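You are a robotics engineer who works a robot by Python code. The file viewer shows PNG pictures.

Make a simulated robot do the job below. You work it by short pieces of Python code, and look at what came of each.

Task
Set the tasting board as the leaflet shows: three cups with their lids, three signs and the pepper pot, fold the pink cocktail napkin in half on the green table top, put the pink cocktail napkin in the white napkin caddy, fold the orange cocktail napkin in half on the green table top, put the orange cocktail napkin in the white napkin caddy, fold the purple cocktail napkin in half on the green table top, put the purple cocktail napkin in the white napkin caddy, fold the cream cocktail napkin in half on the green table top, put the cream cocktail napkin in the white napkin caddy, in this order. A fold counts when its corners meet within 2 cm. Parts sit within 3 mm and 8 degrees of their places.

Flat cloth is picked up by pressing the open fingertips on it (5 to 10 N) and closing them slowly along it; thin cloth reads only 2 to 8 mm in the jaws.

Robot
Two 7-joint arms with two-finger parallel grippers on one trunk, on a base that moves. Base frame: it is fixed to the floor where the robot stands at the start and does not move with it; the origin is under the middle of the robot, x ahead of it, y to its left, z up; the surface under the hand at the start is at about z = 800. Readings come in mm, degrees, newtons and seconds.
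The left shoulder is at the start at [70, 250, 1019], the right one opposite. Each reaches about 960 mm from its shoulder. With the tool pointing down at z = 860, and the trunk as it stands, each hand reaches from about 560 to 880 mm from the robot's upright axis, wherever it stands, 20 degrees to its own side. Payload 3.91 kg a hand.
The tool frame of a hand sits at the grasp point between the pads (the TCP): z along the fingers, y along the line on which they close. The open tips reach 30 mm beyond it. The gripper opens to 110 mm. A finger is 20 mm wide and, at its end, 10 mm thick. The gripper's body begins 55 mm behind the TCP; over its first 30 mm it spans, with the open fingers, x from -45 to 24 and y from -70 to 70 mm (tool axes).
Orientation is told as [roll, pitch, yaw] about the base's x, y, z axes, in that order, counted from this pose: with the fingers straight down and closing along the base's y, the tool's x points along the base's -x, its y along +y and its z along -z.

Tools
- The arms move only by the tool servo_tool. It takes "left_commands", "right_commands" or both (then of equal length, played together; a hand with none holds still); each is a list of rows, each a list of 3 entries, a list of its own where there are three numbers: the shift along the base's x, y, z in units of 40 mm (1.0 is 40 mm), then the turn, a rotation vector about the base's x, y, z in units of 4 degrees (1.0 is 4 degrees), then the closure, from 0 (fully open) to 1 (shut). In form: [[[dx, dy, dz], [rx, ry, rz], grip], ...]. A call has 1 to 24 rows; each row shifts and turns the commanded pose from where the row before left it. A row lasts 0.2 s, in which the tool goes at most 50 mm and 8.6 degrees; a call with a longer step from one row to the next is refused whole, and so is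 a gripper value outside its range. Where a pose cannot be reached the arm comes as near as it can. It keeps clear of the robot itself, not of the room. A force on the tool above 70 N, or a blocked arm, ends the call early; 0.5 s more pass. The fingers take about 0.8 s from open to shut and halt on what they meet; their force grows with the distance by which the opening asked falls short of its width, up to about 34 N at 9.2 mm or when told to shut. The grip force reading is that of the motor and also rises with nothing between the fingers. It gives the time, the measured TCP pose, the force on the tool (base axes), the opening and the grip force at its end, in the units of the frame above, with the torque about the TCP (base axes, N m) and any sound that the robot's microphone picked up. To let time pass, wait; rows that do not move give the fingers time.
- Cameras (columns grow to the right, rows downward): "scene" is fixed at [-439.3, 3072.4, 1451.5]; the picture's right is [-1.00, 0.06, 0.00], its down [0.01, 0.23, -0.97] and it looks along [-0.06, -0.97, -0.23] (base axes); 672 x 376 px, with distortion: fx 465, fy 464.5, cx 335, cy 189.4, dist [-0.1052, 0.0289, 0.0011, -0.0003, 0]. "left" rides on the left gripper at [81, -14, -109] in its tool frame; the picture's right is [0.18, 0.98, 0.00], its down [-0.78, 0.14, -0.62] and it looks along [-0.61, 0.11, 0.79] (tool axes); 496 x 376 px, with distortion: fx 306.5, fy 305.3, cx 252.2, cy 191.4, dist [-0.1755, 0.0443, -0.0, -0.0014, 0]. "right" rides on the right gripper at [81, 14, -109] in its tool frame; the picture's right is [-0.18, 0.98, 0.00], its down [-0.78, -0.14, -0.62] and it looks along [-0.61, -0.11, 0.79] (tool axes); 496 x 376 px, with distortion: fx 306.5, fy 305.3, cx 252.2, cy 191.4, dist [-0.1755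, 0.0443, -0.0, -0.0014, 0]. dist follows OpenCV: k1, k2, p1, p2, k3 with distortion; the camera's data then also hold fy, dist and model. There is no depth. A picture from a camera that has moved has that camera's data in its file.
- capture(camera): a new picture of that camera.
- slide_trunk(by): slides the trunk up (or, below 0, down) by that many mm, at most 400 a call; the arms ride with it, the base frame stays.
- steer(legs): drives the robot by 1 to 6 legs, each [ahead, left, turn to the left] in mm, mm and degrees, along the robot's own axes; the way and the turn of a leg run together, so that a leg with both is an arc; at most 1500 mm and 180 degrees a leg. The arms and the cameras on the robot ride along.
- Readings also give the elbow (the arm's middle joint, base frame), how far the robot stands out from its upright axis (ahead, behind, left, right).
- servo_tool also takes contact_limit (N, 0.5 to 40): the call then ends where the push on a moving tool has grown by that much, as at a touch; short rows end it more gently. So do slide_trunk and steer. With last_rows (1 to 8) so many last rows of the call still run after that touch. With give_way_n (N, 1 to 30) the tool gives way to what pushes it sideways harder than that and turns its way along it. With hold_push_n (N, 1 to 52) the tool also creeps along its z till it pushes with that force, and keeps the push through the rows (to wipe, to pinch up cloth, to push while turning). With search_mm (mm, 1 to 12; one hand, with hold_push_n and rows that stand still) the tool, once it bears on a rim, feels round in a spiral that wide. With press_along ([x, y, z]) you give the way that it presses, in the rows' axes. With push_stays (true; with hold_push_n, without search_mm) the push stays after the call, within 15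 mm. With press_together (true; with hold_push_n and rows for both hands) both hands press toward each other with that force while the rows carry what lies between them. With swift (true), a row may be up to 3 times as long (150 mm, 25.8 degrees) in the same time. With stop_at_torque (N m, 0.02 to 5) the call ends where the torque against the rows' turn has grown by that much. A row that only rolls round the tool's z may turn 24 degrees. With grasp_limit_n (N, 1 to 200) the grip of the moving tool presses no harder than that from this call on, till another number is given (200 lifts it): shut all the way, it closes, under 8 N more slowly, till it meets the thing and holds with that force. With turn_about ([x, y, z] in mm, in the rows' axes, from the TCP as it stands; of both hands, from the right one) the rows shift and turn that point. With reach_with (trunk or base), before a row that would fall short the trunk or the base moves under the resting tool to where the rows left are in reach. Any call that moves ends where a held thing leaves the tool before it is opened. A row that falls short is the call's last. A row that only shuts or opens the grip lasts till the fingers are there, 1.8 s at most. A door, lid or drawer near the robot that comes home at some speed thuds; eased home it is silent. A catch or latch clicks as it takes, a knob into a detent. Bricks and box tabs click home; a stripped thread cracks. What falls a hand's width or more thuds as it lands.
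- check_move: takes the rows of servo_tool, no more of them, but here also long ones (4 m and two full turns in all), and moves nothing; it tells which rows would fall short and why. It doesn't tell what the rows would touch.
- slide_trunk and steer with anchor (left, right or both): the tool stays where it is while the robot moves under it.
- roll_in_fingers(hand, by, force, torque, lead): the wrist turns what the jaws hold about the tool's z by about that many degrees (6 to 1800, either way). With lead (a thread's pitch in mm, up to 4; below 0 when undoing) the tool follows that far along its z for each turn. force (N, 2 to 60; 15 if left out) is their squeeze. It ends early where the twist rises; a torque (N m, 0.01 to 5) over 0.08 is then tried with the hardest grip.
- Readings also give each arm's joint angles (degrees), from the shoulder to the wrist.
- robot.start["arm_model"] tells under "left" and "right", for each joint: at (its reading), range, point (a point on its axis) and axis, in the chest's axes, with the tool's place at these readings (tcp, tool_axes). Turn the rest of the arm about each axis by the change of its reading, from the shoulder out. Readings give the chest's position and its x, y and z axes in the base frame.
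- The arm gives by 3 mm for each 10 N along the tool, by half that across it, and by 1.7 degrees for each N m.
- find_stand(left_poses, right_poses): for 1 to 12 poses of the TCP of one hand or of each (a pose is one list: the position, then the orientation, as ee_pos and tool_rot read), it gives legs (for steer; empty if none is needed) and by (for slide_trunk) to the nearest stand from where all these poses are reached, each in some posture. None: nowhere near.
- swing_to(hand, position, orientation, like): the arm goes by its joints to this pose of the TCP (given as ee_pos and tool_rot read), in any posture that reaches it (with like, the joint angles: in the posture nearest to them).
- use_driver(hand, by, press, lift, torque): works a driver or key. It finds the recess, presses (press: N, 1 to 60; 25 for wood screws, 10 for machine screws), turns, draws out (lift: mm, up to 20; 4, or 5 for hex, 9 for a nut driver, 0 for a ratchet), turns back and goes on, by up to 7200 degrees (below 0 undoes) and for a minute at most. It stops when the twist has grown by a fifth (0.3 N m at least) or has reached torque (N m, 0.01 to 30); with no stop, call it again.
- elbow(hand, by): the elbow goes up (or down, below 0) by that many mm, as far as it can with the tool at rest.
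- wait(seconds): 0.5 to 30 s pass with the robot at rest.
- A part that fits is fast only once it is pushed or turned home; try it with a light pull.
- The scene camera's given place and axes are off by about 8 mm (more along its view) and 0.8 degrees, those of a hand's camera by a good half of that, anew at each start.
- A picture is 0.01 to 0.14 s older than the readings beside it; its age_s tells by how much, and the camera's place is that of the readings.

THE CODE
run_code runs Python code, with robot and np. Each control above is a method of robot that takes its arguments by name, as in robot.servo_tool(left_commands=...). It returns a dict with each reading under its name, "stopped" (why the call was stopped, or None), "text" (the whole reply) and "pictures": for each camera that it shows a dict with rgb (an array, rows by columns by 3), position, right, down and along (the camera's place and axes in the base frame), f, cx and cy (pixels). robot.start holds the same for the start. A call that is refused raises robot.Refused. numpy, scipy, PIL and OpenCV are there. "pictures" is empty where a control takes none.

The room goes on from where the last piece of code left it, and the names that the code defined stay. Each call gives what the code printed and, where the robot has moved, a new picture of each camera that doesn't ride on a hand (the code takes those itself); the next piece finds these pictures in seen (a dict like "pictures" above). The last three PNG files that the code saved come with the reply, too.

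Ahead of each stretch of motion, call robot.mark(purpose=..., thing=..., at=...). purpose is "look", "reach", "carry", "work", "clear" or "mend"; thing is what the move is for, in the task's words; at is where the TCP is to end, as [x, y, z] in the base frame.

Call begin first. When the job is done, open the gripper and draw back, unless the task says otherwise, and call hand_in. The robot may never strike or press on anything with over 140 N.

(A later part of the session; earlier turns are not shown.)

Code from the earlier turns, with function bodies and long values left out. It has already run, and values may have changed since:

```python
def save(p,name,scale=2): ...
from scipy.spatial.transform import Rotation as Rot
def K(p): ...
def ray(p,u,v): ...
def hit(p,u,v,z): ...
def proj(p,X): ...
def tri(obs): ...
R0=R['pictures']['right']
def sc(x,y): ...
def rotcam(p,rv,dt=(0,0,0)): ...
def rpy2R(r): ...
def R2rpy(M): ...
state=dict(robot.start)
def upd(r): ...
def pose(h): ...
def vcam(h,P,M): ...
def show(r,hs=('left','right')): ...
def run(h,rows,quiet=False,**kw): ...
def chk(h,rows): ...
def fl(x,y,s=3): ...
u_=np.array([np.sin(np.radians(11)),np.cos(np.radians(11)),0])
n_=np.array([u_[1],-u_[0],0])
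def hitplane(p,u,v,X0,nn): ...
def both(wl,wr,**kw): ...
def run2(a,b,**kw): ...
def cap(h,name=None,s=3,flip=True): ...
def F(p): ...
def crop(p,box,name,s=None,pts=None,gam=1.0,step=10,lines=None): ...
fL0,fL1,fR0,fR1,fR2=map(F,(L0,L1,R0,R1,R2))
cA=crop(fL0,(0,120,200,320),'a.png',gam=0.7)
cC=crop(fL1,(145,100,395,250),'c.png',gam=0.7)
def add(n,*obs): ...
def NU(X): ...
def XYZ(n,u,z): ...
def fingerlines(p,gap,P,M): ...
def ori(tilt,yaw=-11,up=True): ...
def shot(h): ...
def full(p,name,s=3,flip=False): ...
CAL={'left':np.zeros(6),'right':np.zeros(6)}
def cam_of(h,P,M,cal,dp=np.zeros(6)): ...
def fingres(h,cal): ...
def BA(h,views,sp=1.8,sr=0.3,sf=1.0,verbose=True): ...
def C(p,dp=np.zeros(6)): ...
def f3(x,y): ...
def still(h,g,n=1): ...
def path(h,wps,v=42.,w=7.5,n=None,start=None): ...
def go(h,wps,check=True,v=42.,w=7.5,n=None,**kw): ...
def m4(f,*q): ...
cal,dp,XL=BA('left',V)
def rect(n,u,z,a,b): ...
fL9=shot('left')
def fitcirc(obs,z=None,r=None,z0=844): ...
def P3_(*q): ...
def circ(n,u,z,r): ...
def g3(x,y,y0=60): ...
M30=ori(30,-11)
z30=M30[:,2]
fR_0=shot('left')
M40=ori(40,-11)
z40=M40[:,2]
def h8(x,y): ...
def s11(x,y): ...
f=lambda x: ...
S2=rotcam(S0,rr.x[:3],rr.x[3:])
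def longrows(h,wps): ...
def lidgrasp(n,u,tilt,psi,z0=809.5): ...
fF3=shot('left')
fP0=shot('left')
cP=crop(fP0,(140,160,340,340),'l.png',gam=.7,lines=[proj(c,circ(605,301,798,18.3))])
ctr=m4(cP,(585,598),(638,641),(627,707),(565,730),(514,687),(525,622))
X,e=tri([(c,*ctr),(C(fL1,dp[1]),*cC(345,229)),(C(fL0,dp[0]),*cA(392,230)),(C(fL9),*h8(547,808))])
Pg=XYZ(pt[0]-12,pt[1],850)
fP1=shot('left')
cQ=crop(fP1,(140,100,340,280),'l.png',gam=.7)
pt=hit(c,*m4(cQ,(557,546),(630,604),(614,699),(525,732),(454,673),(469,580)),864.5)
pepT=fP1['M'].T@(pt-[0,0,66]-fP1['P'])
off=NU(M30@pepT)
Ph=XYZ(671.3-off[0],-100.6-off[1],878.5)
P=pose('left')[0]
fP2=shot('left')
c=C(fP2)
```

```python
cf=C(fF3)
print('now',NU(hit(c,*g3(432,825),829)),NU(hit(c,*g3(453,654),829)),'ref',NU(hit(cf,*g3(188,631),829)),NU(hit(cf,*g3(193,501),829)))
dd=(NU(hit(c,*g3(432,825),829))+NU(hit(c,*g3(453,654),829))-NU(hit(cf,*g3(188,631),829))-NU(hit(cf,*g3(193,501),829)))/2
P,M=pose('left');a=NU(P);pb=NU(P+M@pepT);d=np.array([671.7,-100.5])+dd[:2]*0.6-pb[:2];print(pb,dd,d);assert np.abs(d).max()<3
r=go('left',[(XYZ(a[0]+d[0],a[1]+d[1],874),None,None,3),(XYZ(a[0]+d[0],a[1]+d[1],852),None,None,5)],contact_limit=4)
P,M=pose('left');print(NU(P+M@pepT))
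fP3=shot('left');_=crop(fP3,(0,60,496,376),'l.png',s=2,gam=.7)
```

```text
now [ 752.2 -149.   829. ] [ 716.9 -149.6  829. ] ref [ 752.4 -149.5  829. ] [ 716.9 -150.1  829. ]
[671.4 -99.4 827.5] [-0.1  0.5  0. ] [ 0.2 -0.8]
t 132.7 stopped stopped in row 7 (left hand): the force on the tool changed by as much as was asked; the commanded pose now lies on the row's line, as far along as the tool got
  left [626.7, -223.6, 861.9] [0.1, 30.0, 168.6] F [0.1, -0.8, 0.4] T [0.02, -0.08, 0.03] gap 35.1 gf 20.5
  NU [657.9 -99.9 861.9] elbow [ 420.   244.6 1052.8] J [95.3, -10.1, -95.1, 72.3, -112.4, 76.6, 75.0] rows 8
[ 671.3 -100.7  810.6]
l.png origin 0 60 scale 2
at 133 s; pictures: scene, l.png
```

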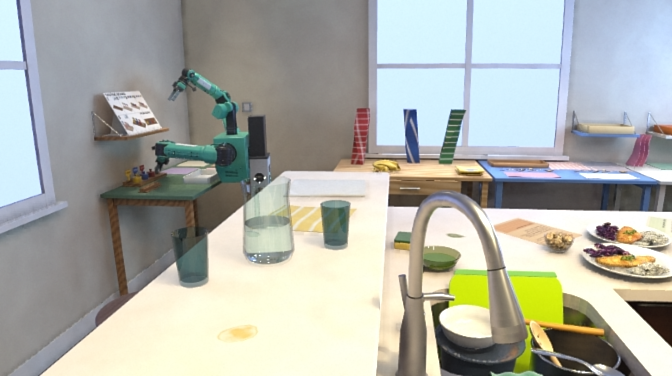

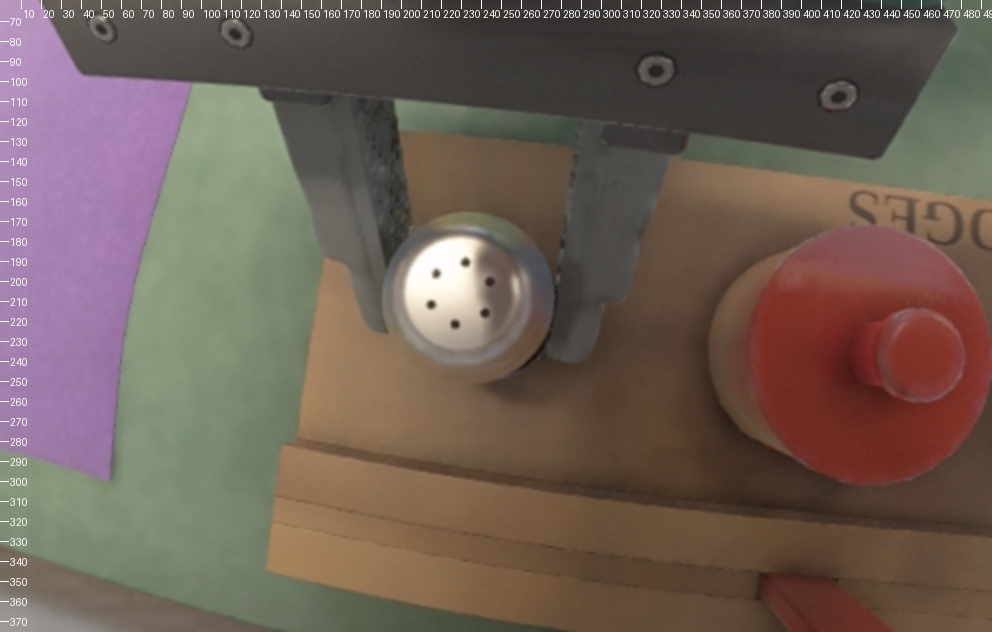

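```python
for v in(20,60,100,140): print('room corner',NU(hitplane(S2,185+v*0.03,v,XYZ(812,0,0),n_)))
print('R0 floor line',[NU(hit(R0,x/2,y/2,0)) for x,y in[(0,455),(62,372)]])
for n,(u,v) in dict(pur1=(207,74),pur2=(368,80),pur3=(338,203),pur4=(213,200),cr1=(17,82),cr2=(161,76),cr3=(176,202),cr4=(62,199),pk1=(199,40),pk2=(370,48),or1=(151,45),tabc=(47,213)).items():
    print(n,NU(hit(R0,u,v,799)))
c1=C(fL1,dp[1]);cr=C(fR_0)
print('caddy corner',tri([(c1,*f3(1180,980)),(cr,*g3(150,312))]))
print('caddy rim',[NU(hit(c1,*f3(x,y),845)) for x,y in [(1210,960),(1485,947),(1162,1030),(1163,1125)]],[NU(hit(R0,x/2,y/2,845)) for x,y in[(840,22),(990,36),(818,5)]])
print('caddy base',[NU(hit(cr,*g3(x,y),798)) for x,y in [(5,362),(170,385),(270,315),(292,250)]])
acc=np.mean([robot.capture(camera='scene')['pictures']['scene']['rgb'].astype(float) for i in range(4)],0)
Sx=dict(S2);Sx['rgb']=acc.astype(np.uint8)
_=crop(Sx,(140,60,420,260),'a.png')
_=crop(fP2,(0,90,130,310),'b.png')
```

```text
room corner [  812.  -1080.   1997.6]
room corner [  812.  -1050.8  1651.6]
room corner [  812.  -1017.1  1302.3]
room corner [ 812.  -978.7  949. ]
R0 floor line [array([ 1681. , -2059.7,     0. ]), array([ 1330.5, -1643.3,     0. ])]
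pur1 [ 500.6 -465.8  799. ]
pur2 [ 503.3 -219.1  799. ]
pur3 [ 753.  -223.8  799. ]
pur4 [ 747.6 -472.4  799. ]
cr1 [ 498.8 -784.9  799. ]
cr2 [ 502.4 -536.4  799. ]
cr3 [ 753.7 -546.8  799. ]
cr4 [ 749.8 -793.4  799. ]
pk1 [ 450.4 -474.1  799. ]
pk2 [ 454.5 -225.6  799. ]
or1 [ 455.4 -544.9  799. ]
tabc [ 791.1 -848.2  799. ]
caddy corner (array([387.9,  22.5, 842.4]), [array([-2.2,  2.2]), array([-4.4,  1.5])])
caddy rim [array([384.8,  82.2, 845. ]), array([386.2, -28.2, 845. ]), array([361.6, 104. , 845. ]), array([331.8, 108.5, 845. ])] [array([ 392.6, -184.9,  845. ]), array([389.9, -74.9, 845. ]), array([ 384. , -202.3,  845. ])]
caddy base [array([386.1,  11.7, 798. ]), array([384.1,  74.8, 798. ]), array([359.9, 100.5, 798. ]), array([340.1, 101.1, 798. ])]
a.png origin 140 60 scale 5
b.png origin 0 90 scale 5
at 133 s; pictures: a.png, b.png
```

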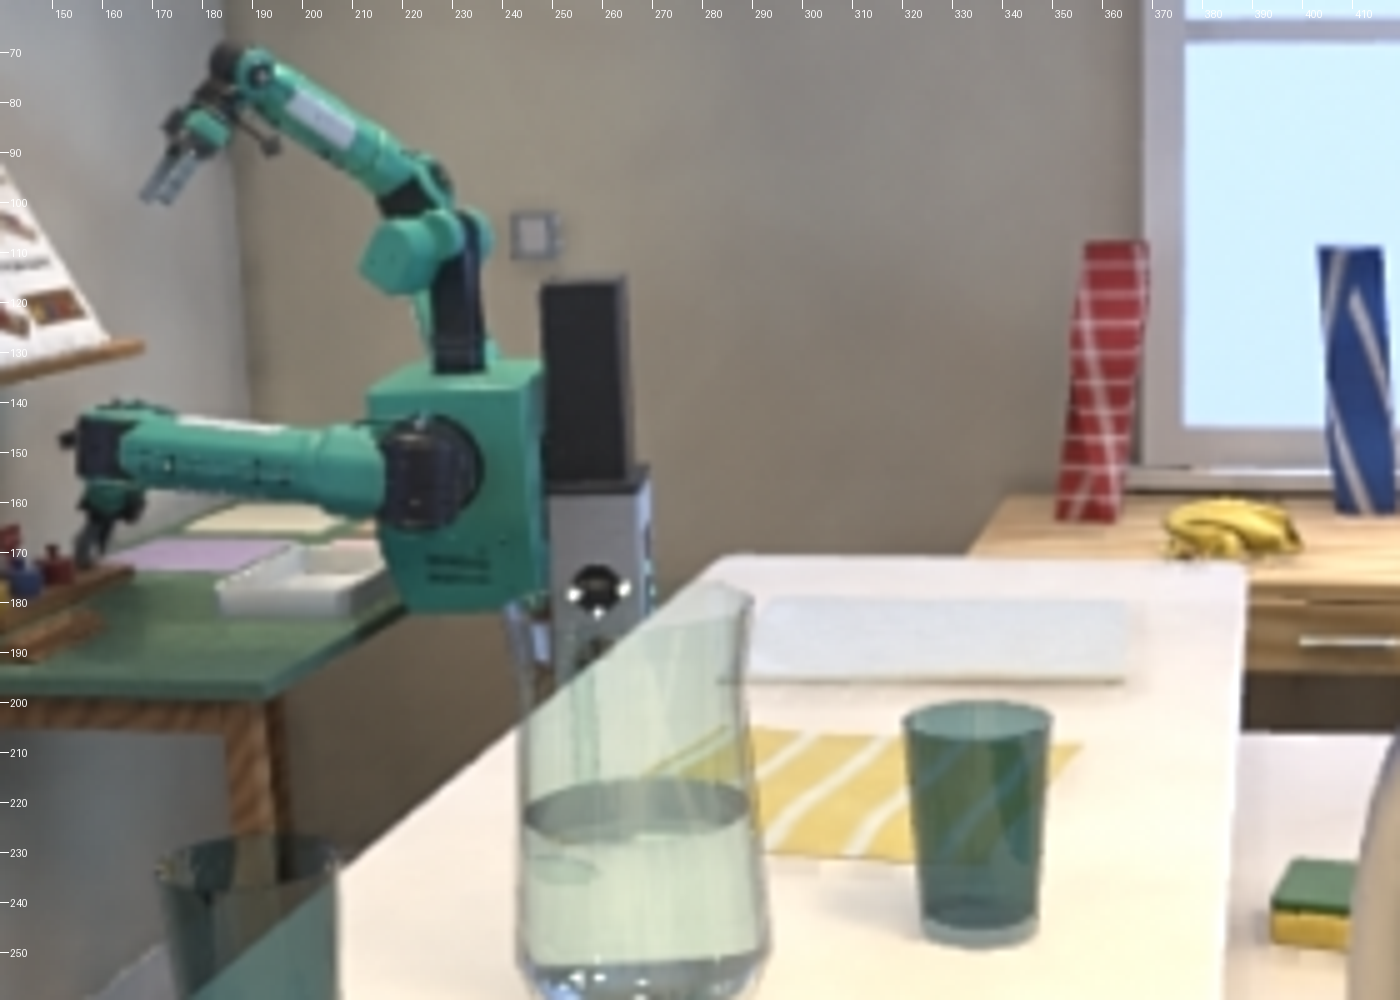

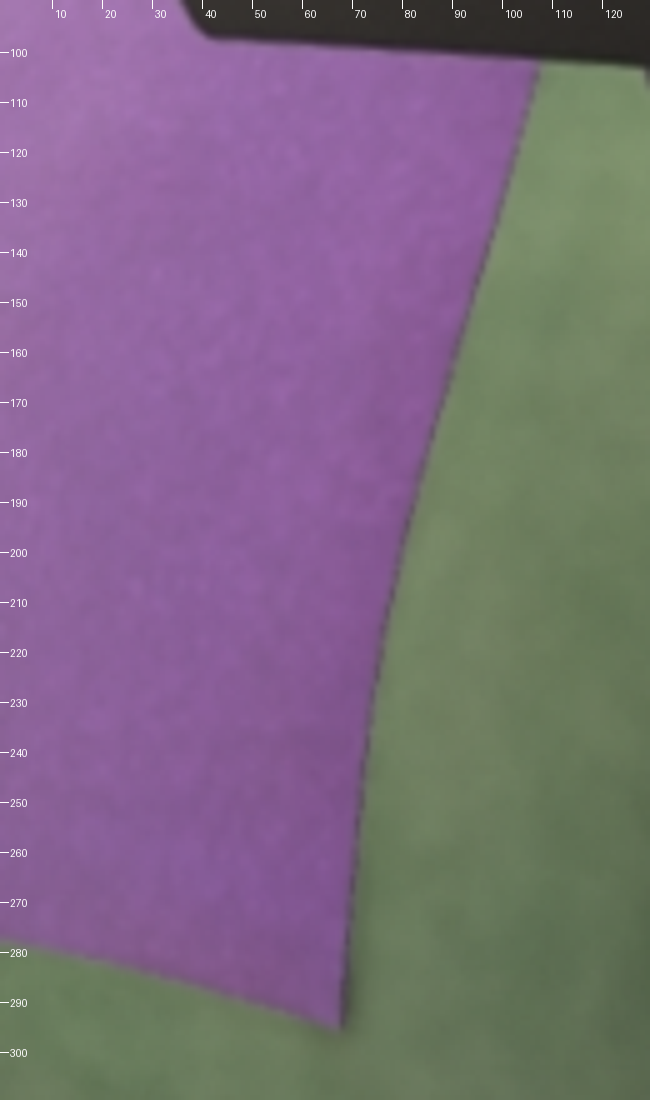

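```python
print('corner via R0',[NU(hitplane(R0,x/2,y/2,XYZ(812,0,0),n_)) for x,y in[(0,455),(62,372)]])
print('corner via scene',[NU(hitplane(S2,x,y,XYZ(812,0,0),n_)) for x,y in[(190,130),(186.7,88)]])
print('switch',NU(hitplane(S2,246,107,XYZ(0,-1080,0),u_)))
ct=cam_of('left',np.zeros(3),np.eye(3),CAL['left'])
print('body',[hitplane(ct,*f3(*q),np.array([0,0,-55.]),np.array([0,0,1.])) for q in[(125,292),(1320,417)]],[hitplane(ct,*f3(*q),np.array([24,0,0.]),np.array([1.,0,0])) for q in[(125,292),(1320,417),(27,118),(1440,222)]])
AM=robot.start['arm_model']
def fk(h,q):
    m=AM[h];T=np.eye(4);pts=[];axs=[]
    for i in range(7):
        a=np.array(m['axis'][i]);a=a/np.linalg.norm(a);p=np.array(m['point'][i])
        pts.append(T[:3,:3]@p+T[:3,3]);axs.append(T[:3,:3]@a)
        Rm=Rot.from_rotvec(a*np.radians(q[i]-m['at'][i])).as_matrix();E=np.eye(4);E[:3,:3]=Rm;E[:3,3]=p-Rm@p;T=T@E
    return T[:3,:3]@np.array(m['tcp'])+T[:3,3],T[:3,:3]@np.array(m['tool_axes']).T,np.array(pts),np.array(axs)
def chest_at(n,u,head,dz=0): return XYZ(n,u,1019+dz),Rot.from_euler('z',head,degrees=True).as_matrix()
def chest_now(): return np.array(state['chest position']),np.array(state['chest axes']).T
def ik(h,P,M,q0,ch,it=40,elz=None):
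    q=np.array(q0,float);Pc=ch[1].T@(P-ch[0]);Mc_=ch[1].T@M;rg=np.array(AM[h]['range'])
    for k in range(it):
        p,m,pts,axs=fk(h,q);e=np.concatenate([Pc-p,200*Rot.from_matrix(Mc_@m.T).as_rotvec()])
        J=np.vstack([np.cross(axs,p-pts).T,200*axs.T])
        if elz is not None:
            je=np.cross(axs,pts[3]-pts)[:,2]*(np.arange(7)<3);J=np.vstack([J,0.3*je]);e=np.append(e,0.3*(elz-ch[0][2]-pts[3][2]))
        if np.linalg.norm(e)<0.05: break
        dq=J.T@np.linalg.solve(J@J.T+4*np.eye(len(e)),e);s=np.abs(dq).max()
        q=q+np.degrees(dq*min(1,0.25/max(s,1e-9)))
    return q,np.linalg.norm(e[:6]),np.array([NU(ch[1]@x+ch[0]) for x in pts]),np.min(np.minimum(q-rg[:,0],rg[:,1]-q))
ch=chest_now()
for h in('left','right'):
    p,m,pts,_=fk(h,state[h+'_joint angles']);print(h,state[h+'_joint angles'],ch[1]@p+ch[0],state[h+'_ee_pos'],ch[1]@pts[3]+ch[0],state[h+'_elbow'])
ML=rpy2R([0,0,-101]);MR=rpy2R([0,0,79])
ch=chest_at(-170,-200,-11)
for h,M,q0,us in(('left',ML,[110,20,-90,110,-70,95,150],(-245,70)),('right',MR,[110,20,90,110,70,95,-150],(-455,-140))):
  for elz in(1100,1200):
    for u in us:
      for n,z in((435,830),(330,940),(220,830)):
        q,e,pts,mg=ik(h,XYZ(n,u,z),M,q0,ch,elz=elz);print(h,elz,(n,u,z),q.round(),round(e,1),pts[3].round(),round(mg))
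```

```text
corner via R0 [array([ 812. , -965.6,  829.3]), array([ 812. , -977.1,  673.9])]
corner via scene [array([  812. , -1011.5,  1035.2]), array([  812. , -1008.5,  1407.9])]
switch [  298.3 -1080.   1227.7]
body [array([ 23.3,  53.1, -55. ]), array([ 23. , -53.8, -55. ])] [array([ 24. ,  52.3, -55.6]), array([ 24. , -53.2, -55.8]), array([ 24. ,  52.8, -73.4]), array([ 24. , -53.3, -73.8])]
left [95.3, -10.1, -95.1, 72.3, -112.4, 76.6, 75.0] [ 624.9 -221.7  864.7] [626.7, -223.6, 861.9] [ 459.7  160.5 1053. ] [459.0, 160.0, 1052.8]
right [-17.2, 145.1, 71.8, 87.8, -48.8, 83.4, -153.4] [ 458.7 -140.  1375.6] [462.1, -142.2, 1373.2] [ 177.3 -462.8 1341.1] [176.0, -462.7, 1341.0]
left 1100 (435, -245, 830) [ 102.    8. -108.   80.  -75.   77.  159.] 0.0 [ 288.   86. 1100.] 13
left 1100 (330, -245, 940) [102.  13. -87.  98. -78.  94. 176.] 0.0 [ 283.  121. 1100.] -4
left 1100 (220, -245, 830) [ 102.   11. -101.  117.  -83.   77.  193.] 0.0 [ 285.  111. 1100.] -21
left 1100 (435, 70, 830) [ 108.   46. -115.   98.  -79.   77.  138.] 0.0 [ 178.  325. 1100.] 32
left 1100 (330, 70, 940) [111.  56. -98. 115. -76.  94. 148.] 0.0 [ 121.  374. 1100.] 21
left 1100 (220, 70, 830) [ 118.   63. -121.  137.  -86.   77.  160.] 0.0 [  75.  402. 1100.] 7
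left 1200 (435, -245, 830) [ 119.   -2. -133.   80.  -48.   59.  148.] 0.0 [ 253.   23. 1200.] 14
left 1200 (330, -245, 940) [ 118.   11. -106.   98.  -64.   78.  170.] 0.0 [ 250.  110. 1200.] 2
left 1200 (220, -245, 830) [ 118.    6. -115.  117.  -72.   60.  189.] 0.0 [ 254.   77. 1200.] -17
left 1200 (435, 70, 830) [ 125.   35. -143.   98.  -61.   59.  131.] 0.0 [ 180.  270. 1200.] 4
left 1200 (330, 70, 940) [ 135.   50. -129.  115.  -66.   78.  143.] 0.0 [  96.  349. 1200.] 18
left 1200 (220, 70, 830) [ 139.   52. -147.  137.  -80.   60.  157.] 0.0 [  77.  361. 1200.] 0
right 1100 (435, -455, 830) [107. -43. 114.  98.  79.  77.  39.] 0.0 [ 191. -188. 1100.] -20
right 1100 (330, -455, 940) [109. -53.  96. 115.  76.  94.  28.] 0.0 [ 139. -139. 1100.] -30
right 1100 (220, -455, 830) [114. -59. 117. 137.  86.  77.  16.] 0.0 [ 102. -113. 1100.] -36
right 1100 (435, -140, 830) [118. -63. 132.  79.  74.  77.  80.] 0.0 [  76.  -99. 1100.] -40
right 1100 (330, -140, 940) [146. -76. 140.  97.  78.  94.  75.] 0.0 [ -31.  -62. 1100.] -53
right 1100 (220, -140, 830) [210. -76. 220. 115.  83.  77.  74.] 0.0 [-132.  -57. 1100.] -73
right 1200 (435, -455, 830) [124. -33. 141.  98.  62.  59.  46.] 0.0 [ 190. -243. 1200.] -10
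right 1200 (330, -455, 940) [132. -48. 125. 115.  66.  78.  34.] 0.0 [ 113. -163. 1200.] -25
right 1200 (220, -455, 830) [135. -49. 142. 137.  80.  60.  18.] 0.0 [ 101. -154. 1200.] -26
right 1200 (435, -140, 830) [134. -46. 170.  79.  46.  59.  91.] 0.0 [ 112. -162. 1200.] -23
right 1200 (330, -140, 940) [164. -61. 173.  97.  63.  78.  80.] 0.0 [ -31.  -98. 1200.] -38
right 1200 (220, -140, 830) [185. -62. 208. 115.  71.  60.  78.] 0.0 [-100.  -90. 1200.] -61
at 133 s; pictures: none, as the robot has not moved
```

```python
def track(h,q,poses,ch,step=25):
    out=[];p,m,_,_=fk(h,q);P0=ch[1]@p+ch[0];M0=ch[1]@m
    for P,M in poses:
        rv=Rot.from_matrix(M@M0.T).as_rotvec();n=int(max(np.linalg.norm(P-P0)/step,np.degrees(np.linalg.norm(rv))/6))+1;mm=999;ee=0;umin=1e9
        for k in range(1,n+1):
            q,e,pts,mg=ik(h,P0+(P-P0)*k/n,Rot.from_rotvec(rv*k/n).as_matrix()@M0,q,ch,it=8);mm=min(mm,mg);ee=max(ee,e);umin=min(umin,pts[3][1])
        out.append((q.copy(),ee,pts[3],mm,umin));P0,M0=P,M
    return out
ch0=(np.array(robot.start['chest position']),np.array(robot.start['chest axes']).T)
print('min-norm test',track('left',np.array(robot.start['left_joint angles']),[(np.array([430,170,1060.]),rpy2R([0,0,-18]))],ch0)[0][0],'actual [117.1,44.9,-82.6,117.9,-60,103.1,-120.2]')
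def nap(yaw,tilt=0):  # tilt>0: wrist leans toward the robot (-n)
    return Rot.from_rotvec(-u_*np.radians(tilt)).as_matrix()@rpy2R([0,0,yaw])
print(NU(nap(79,35)[:,2]*100))
def trial(name,ch,cfg,seq,elz=1100):
    print('==',name)
    for h,(yaw,j7),du in(('left',cfg[0],105),('right',cfg[1],-105)):
        ps=[(XYZ(n,u+du,z),nap(yaw,t)) for n,u,z,t in seq]
        q,e,pts,mg=ik(h,*ps[0],[105,25,-100,100,-75,85,j7],ch,elz=elz)
        for s,o in zip(seq,track(h,q,ps,ch)): print(' ',h,s,o[0].round(),'err',round(o[1]),'elb',o[2].round(),'marg',round(o[3]))
seq=[(435,-350,830,0),(340,-350,900,15),(230,-350,830,35),(220,-350,830,0),(260,-350,1000,0),(330,-50,1000,0),(230,-50,840,0)]
trial('inboard',chest_at(-260,-250,-11),((79,0),(-101,0)),seq)
trial('mixed',chest_at(-260,-250,-11),((79,0),(79,150)),seq)
```

```text
min-norm test [ 117.    44.5  -83.1  117.4  -60.4  103.1 -120.5] actual [117.1,44.9,-82.6,117.9,-60,103.1,-120.2]
[ 57.4  -0.  -81.9]
== inboard
  left (435, -350, 830, 0) [ 103.    6. -114.   64.  -68.   76.  -38.] err 0 elb [ 198.   29. 1100.] marg 29
  left (340, -350, 900, 15) [ 118.   14. -116.   96.  -79.   67.  -14.] err 0 elb [ 158.   83. 1194.] marg 31
  left (230, -350, 830, 35) [ 121.    8. -125.  123. -114.   64.   32.] err 0 elb [ 153.   42. 1218.] marg 21
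  left (220, -350, 830, 0) [ 115.   15. -118.  109.  -72.   64.   -6.] err 0 elb [ 166.   86. 1176.] marg 22
  left (260, -350, 1000, 0) [ 125.   17. -108.   96.  -57.   81.  -18.] err 0 elb [ 129.   99. 1237.] marg 31
  left (330, -50, 1000, 0) [ 126.   48. -116.   94.  -67.   91.  -49.] err 0 elb [  41.  286. 1178.] marg 24
  left (230, -50, 840, 0) [ 119.   59. -124.  119.  -81.   76.  -36.] err 0 elb [   5.  336. 1116.] marg 23
  right (435, -350, 830, 0) [ 104.   30. -114.   77.  -74.   77.  -48.] err 0 elb [ 154. -682. 1100.] marg 33
  right (340, -350, 900, 15) [ 117.   42. -116.  107.  -86.   71.  -28.] err 0 elb [  84. -754. 1154.] marg 31
  right (230, -350, 830, 35) [ 114.   50. -124.  137. -128.   68.    7.] err 0 elb [  57. -794. 1121.] marg 7
  right (220, -350, 830, 0) [ 116.   46. -121.  121.  -80.   71.  -22.] err 0 elb [  73. -773. 1139.] marg 9
  right (260, -350, 1000, 0) [ 128.   44. -113.  108.  -63.   87.  -32.] err 0 elb [  50. -760. 1201.] marg 24
  right (330, -50, 1000, 0) [ 119.    1. -107.   72.  -57.   85.  -25.] err 0 elb [ 159. -483. 1210.] marg 24
  right (230, -50, 840, 0) [ 114.    2. -114.   96.  -67.   66.   -6.] err 0 elb [ 177. -492. 1174.] marg 24
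== mixed
  left (435, -350, 830, 0) [ 103.    6. -114.   64.  -68.   76.  -38.] err 0 elb [ 198.   29. 1100.] marg 29
  left (340, -350, 900, 15) [ 118.   14. -116.   96.  -79.   67.  -14.] err 0 elb [ 158.   83. 1194.] marg 31
  left (230, -350, 830, 35) [ 121.    8. -125.  123. -114.   64.   32.] err 0 elb [ 153.   42. 1218.] marg 21
  left (220, -350, 830, 0) [ 115.   15. -118.  109.  -72.   64.   -6.] err 0 elb [ 166.   86. 1176.] marg 22
  left (260, -350, 1000, 0) [ 125.   17. -108.   96.  -57.   81.  -18.] err 0 elb [ 129.   99. 1237.] marg 31
  left (330, -50, 1000, 0) [ 126.   48. -116.   94.  -67.   91.  -49.] err 0 elb [  41.  286. 1178.] marg 24
  left (230, -50, 840, 0) [ 119.   59. -124.  119.  -81.   76.  -36.] err 0 elb [   5.  336. 1116.] marg 23
  right (435, -350, 830, 0) [ 104.   30. -114.   77.  -74.   77.  132.] err 0 elb [ 154. -682. 1100.] marg 33
  right (340, -350, 900, 15) [ 117.   42. -116.  107.  -86.   71.  152.] err 0 elb [  84. -755. 1154.] marg 20
  right (230, -350, 830, 35) [ 114.   50. -124.  137. -128.   68.  187.] err 0 elb [  57. -794. 1121.] marg -15
  right (220, -350, 830, 0) [ 116.   46. -121.  121.  -80.   71.  158.] err 0 elb [  73. -774. 1139.] marg -10
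  right (260, -350, 1000, 0) [ 128.   44. -113.  108.  -63.   87.  148.] err 0 elb [  50. -760. 1201.] marg 15
  right (330, -50, 1000, 0) [ 119.    1. -107.   72.  -57.   85.  155.] err 0 elb [ 159. -483. 1210.] marg 16
  right (230, -50, 840, 0) [ 114.    2. -114.   96.  -67.   66.  174.] err 0 elb [ 177. -492. 1174.] marg -2
at 133 s; pictures: none, as the robot has not moved
```

```python
for uw in(-975,-1010):
    X=hitplane(S2,341,159.3,XYZ(0,uw,0),u_);print('side table rear-left',NU(X),'front edge',NU(hit(S2,400,177.5,X[2])),NU(hit(S2,488,178,X[2])),'left edge',NU(hit(S2,334,170,X[2])))
ch=chest_at(-250,-210,-11)
q0=np.array(state['right_joint angles'])
qT,e,pts,mg=ik('right',XYZ(380,-455,980),nap(-101),[110,30,-100,90,-70,85,-40],ch,elz=1130);print(qT,e,mg)
for t in np.linspace(0,1,11):
    p,m,pts,_=fk('right',q0+(qT-q0)*t);print(round(t,1),NU(ch[1]@p+ch[0]),NU(ch[1]@pts[3]+ch[0]),NU(ch[1]@pts[5]+ch[0]))
```

```text
side table rear-left [-554.2 -975.   780. ] front edge [-1049.7  -247.1   780. ] [-1652.9  -269.2   780. ] left edge [-556.6 -493.7  780. ]
side table rear-left [ -550.1 -1010.    774. ] front edge [-1050.1  -275.5   774. ] [-1658.6  -297.9   774. ] left edge [-552.5 -524.4  774. ]
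[110.9  41.3 -99.2  87.9 -74.4  95.4 -43.9] 0.00017580164412184403 19.62198264025578
0.0 [ 203.8 -347.8 1377.6] [ -77.5 -670.7 1342.7] [  99.7 -402.5 1526.9]
0.1 [ 204.1 -506.3 1393.4] [-149.6 -730.3 1311.9] [  80.6 -542.3 1533.2]
0.2 [ 185.8 -652.5 1366.4] [-202.3 -781.1 1256. ] [  56.2 -681.8 1502.3]
0.3 [ 173.7 -761.7 1297. ] [-226.9 -820.5 1184.7] [  46.8 -798.7 1433.5]
0.4 [ 185.9 -817.5 1203.4] [-219.7 -846.5 1110.5] [  68.5 -873.9 1341.8]
0.5 [ 224.3 -815.2 1110.9] [-182.3 -857.7 1046.8] [ 124.5 -896.  1250.9]
0.6 [ 277.  -762.8 1039.6] [-122.  -853.7 1005.2] [ 203.  -863.3 1182.9]
0.7 [ 326.  -678.   996.7] [ -49.9 -835.   993.1] [ 282.7 -784.2 1148.2]
0.8 [ 359.  -584.2  977.4] [  20.9 -802.9 1012.7] [ 343.4 -675.6 1143.3]
0.9 [ 374.3 -504.1  973. ] [  77.9 -759.3 1061. ] [ 374.9 -558.8 1155. ]
1.0 [ 380. -455.  980.] [ 111.2 -706.8 1130. ] [ 380.1 -455.  1170. ]
at 133 s; pictures: none, as the robot has not moved
```

```python
P=pose('left')[0]
PL=np.array([420,-45,1000.])
robot.mark(purpose='clear',thing='pepper pot',at=PL.tolist())
r=run('left',still('left',0.5),quiet=True,grasp_limit_n=200)
r=go('left',[(P-52*z30,M30,0.5,22),(XYZ(570,-90,930),ori(28,-22))],v=40)
fZ0=shot('left');full(fZ0,'a.png',flip=True)
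```

```text
t 134.9 stopped None
  left [541.8, -197.6, 930.7] [0.0, 28.2, 158.1] F [0.3, -0.1, -0.4] T [0.01, 0.0, 0.01] gap 55.1 gf 0.1
  NU [569.5 -90.6 930.7] elbow [ 412.8  292.  1094.1] J [100.7, -3.2, -88.8, 90.7, -106.4, 81.9, 74.0] rows 6
at 135 s; pictures: scene, a.png
```

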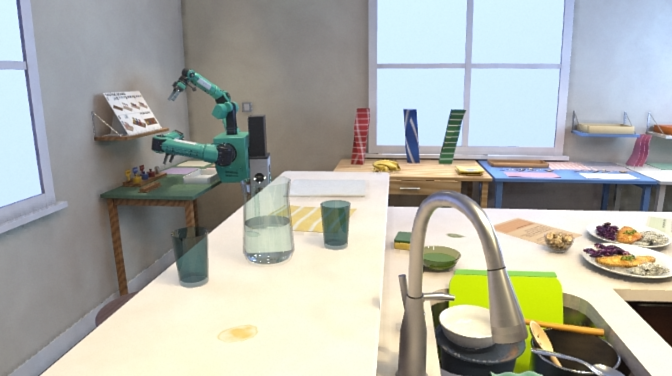

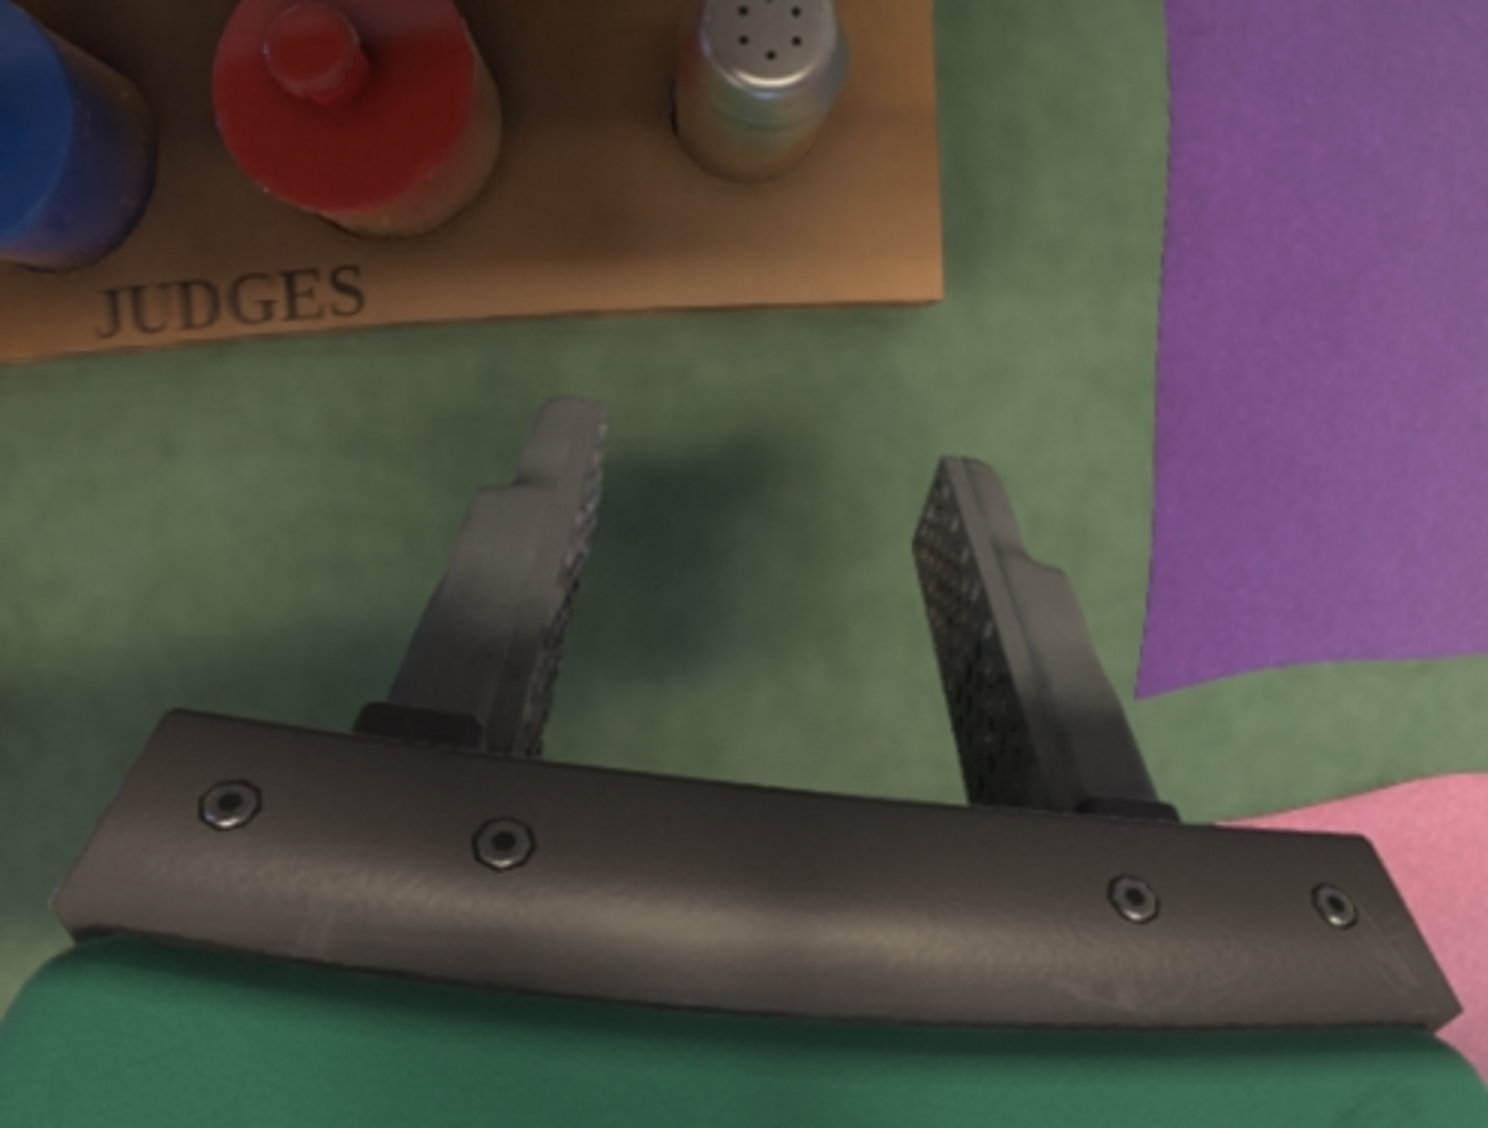

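```python
robot.mark(purpose='reach',thing='pink cocktail napkin',at=XYZ(220,-245,830).tolist())
r=go('left',[(PL,rpy2R([0,0,90]),0.6)])
fK0=shot('left');full(fK0,'a.png')
ch=chest_now();q0=np.array(state['right_joint angles']);p0=pose('right')[0]
res=[]
for tgt in([420,-260,1000],[420,-330,1000],[420,-400,1020]):
  for elz in(1050,1130,1200,1260):
    qT,e,pts,mg=ik('right',np.array(tgt,float),rpy2R([0,0,-90]),[110,40,-100,110,-70,90,-30],ch,elz=elz)
    dev=0;zmin=1e9;xm=0
    for t in np.linspace(0,1,21):
        p,m,pts,_=fk('right',q0+(qT-q0)*t);p=ch[1]@p+ch[0];d=(tgt-p0)/np.linalg.norm(tgt-p0);v=p-p0;dev=max(dev,np.linalg.norm(v-d*np.clip(v@d,0,np.linalg.norm(tgt-p0))));zmin=min(zmin,p[2]);xm=max(xm,NU(p)[0])
    print(tgt,elz,qT.round(),round(mg),'dev',round(dev),round(zmin),round(xm))
```

```text
t 137.9 stopped None
  left [420.8, -44.9, 999.9] [0.1, -0.1, 90.2] F [-0.4, -0.2, -0.3] T [0.02, -0.06, 0.01] gap 46.2 gf 0.1
  NU [421.6  36.2 999.9] elbow [ 384.1  397.5 1116.3] J [103.6, 12.4, -76.9, 107.8, -72.3, 100.8, 8.8] rows 12
[420, -260, 1000] 1050 [ 95.  58. -65. 125. -70. 111. -18.] 4 dev 293 1000 495
[420, -260, 1000] 1130 [121.  60. -96. 125. -65.  98. -24.] 17 dev 309 1000 507
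[420, -260, 1000] 1200 [ 142.   57. -121.  125.  -60.   87.  -30.] 19 dev 319 1000 520
[420, -260, 1000] 1260 [ 156.   50. -139.  125.  -54.   77.  -36.] 8 dev 320 1000 532
[420, -330, 1000] 1050 [ 98.  69. -69. 124. -71. 111. -31.] 4 dev 263 1000 489
[420, -330, 1000] 1130 [ 135.   69. -112.  124.  -66.   98.  -36.] 17 dev 290 1000 503
[420, -330, 1000] 1200 [ 158.   62. -140.  124.  -60.   87.  -42.] 7 dev 299 1000 521
[420, -330, 1000] 1260 [ 168.   53. -155.  124.  -54.   77.  -48.] -8 dev 296 1000 537
[420, -400, 1020] 1050 [101.  76. -71. 119. -71. 115. -43.] 0 dev 240 1020 490
[420, -400, 1020] 1130 [ 154.   73. -130.  119.  -66.  101.  -48.] 14 dev 278 1020 506
[420, -400, 1020] 1200 [ 173.   64. -156.  119.  -60.   90.  -54.] -9 dev 277 1019 529
[420, -400, 1020] 1260 [ 179.   54. -169.  119.  -54.   81.  -60.] -22 dev 267 1014 547
at 138 s; pictures: scene, a.png
```

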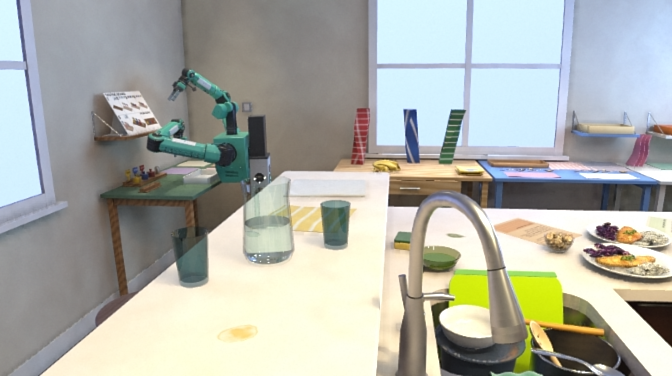

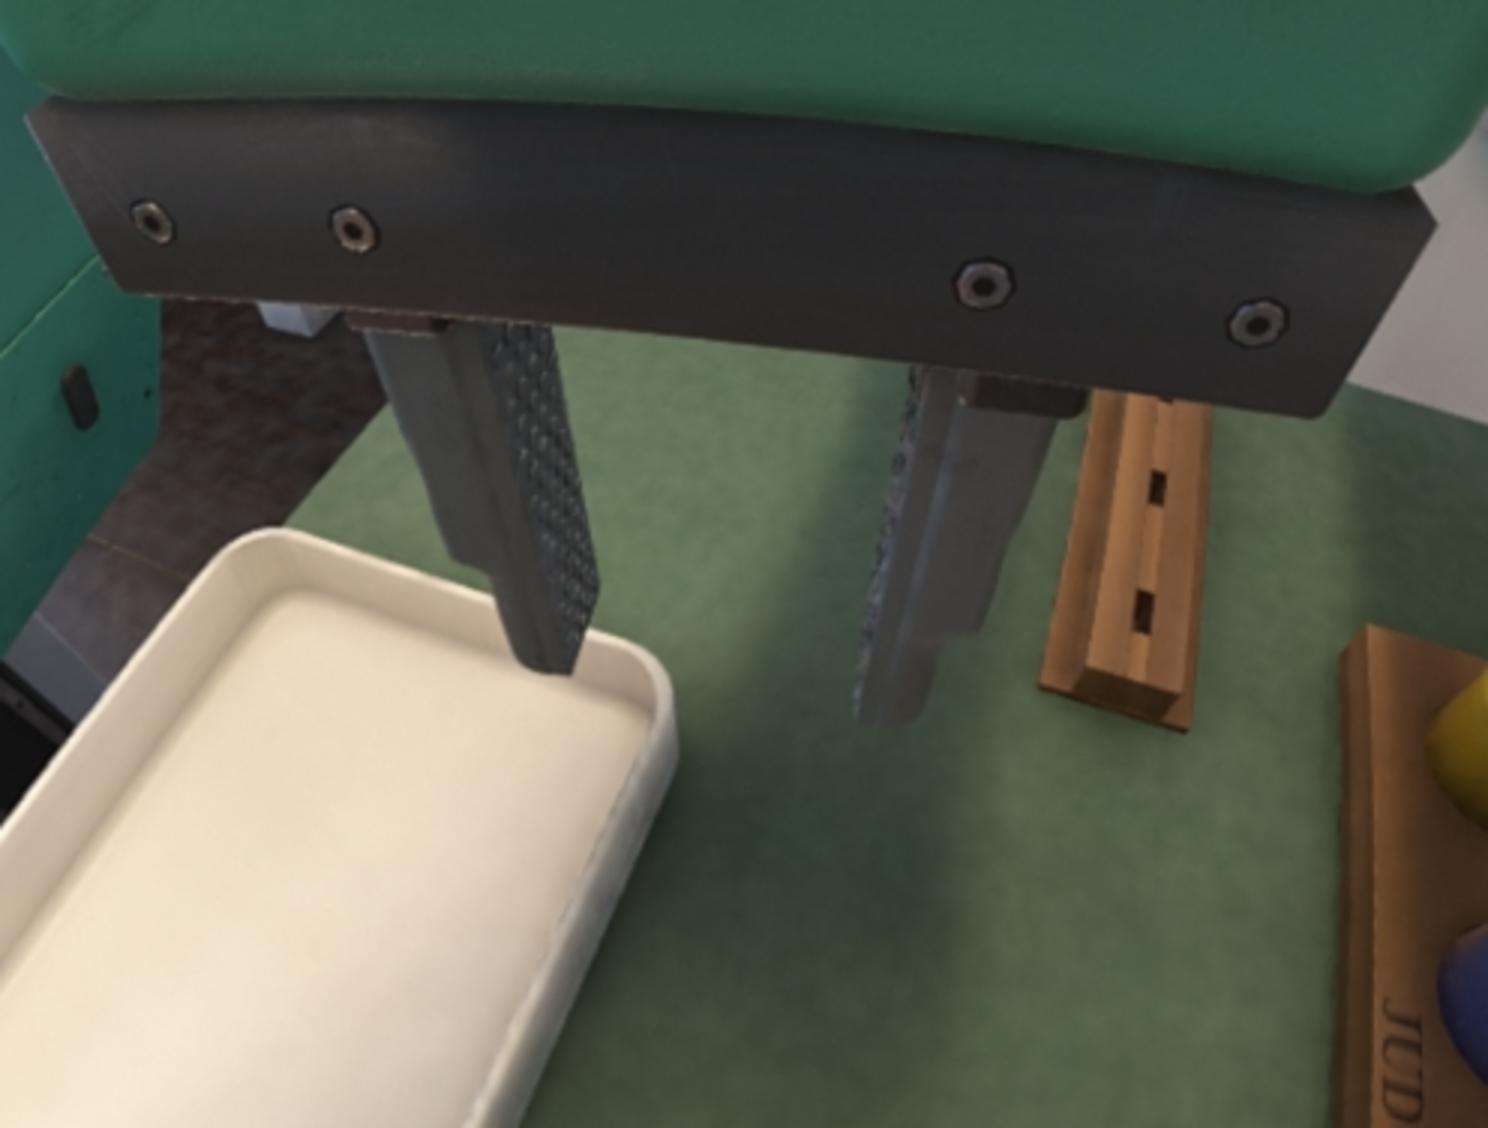

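```python
try:
    r=upd(robot.swing_to(hand='right',position=[420,-290,1000],orientation=[0,0,-90],like=[112,64,-86,125,-67,103,-27]))
    show(r);print(r['right_joint angles'],NU(r['right_elbow']))
except robot.Refused as e: print('refused',e)
```

```text
t 144.7 stopped None
  left [420.9, -45.3, 999.9] [0.0, -0.1, 90.2] F [-0.4, -0.1, -0.3] T [0.02, -0.06, 0.01] gap 46.2 gf 0.1
  right [419.6, -289.9, 1000.4] [-0.2, 0.3, -90.2] F [0.1, 0.1, 0.0] T [-0.01, 0.0, 0.0] gap 109.9 gf 0.0
[110.1, 64.4, -82.3, 125.4, -67.2, 105.3, -25.0] [ 358.3 -543.8 1086.9]
at 145 s; pictures: scene
```

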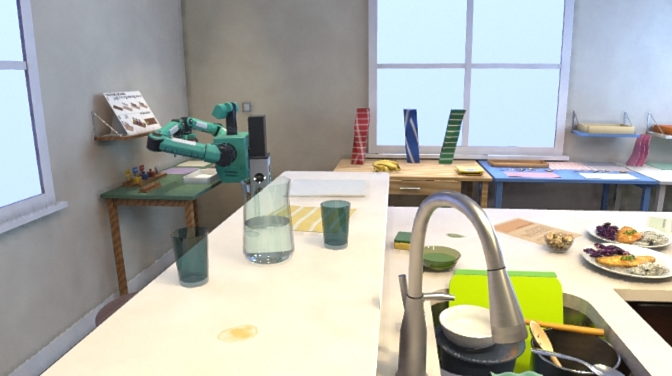

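```python
fQ0=shot('right')
def leg_to(n,u,head):
    x,y,hd=state['robot x, y, heading'];T=XYZ(n,u,0)[:2]-[x,y];th=head-hd
    a=np.radians(hd+th/2);s=np.sinc(np.radians(th)/2/np.pi)
    return [float((T[0]*np.cos(a)+T[1]*np.sin(a))/s),float((-T[0]*np.sin(a)+T[1]*np.cos(a))/s),float(th)]
lg=leg_to(-170,-200,-11);print(lg)
r=upd(robot.steer(legs=[lg]));show(r);print(r['robot x, y, heading'],NU([*r['robot x, y, heading'][:2],0]),NU(pose('left')[0]),NU(pose('right')[0]))
fQ1=shot('right');fK1=shot('left')
full(fQ0,'a.png');full(fQ1,'r.png');full(fK1,'l.png')
```

```text
[-190.0364162585779, -181.53853689914592, -10.8]
t 146.9 stopped None
  left [202.1, -287.8, 1000.4] [0.0, -0.2, 79.7] F [-0.4, 0.2, -0.3] T [-0.02, -0.04, 0.01] gap 46.2 gf 0.2
  right [156.4, -528.6, 1000.0] [0.0, 0.1, -100.7] F [0.1, -0.1, 0.5] T [0.01, 0.02, 0.0] gap 109.9 gf 0.1
[-202.6, -162.7, -10.8] [-167.8 -198.4    0. ] [ 253.3 -243.9 1000.4] [ 254.4 -489.  1000. ]
at 147 s; pictures: scene, a.png, r.png, l.png
```

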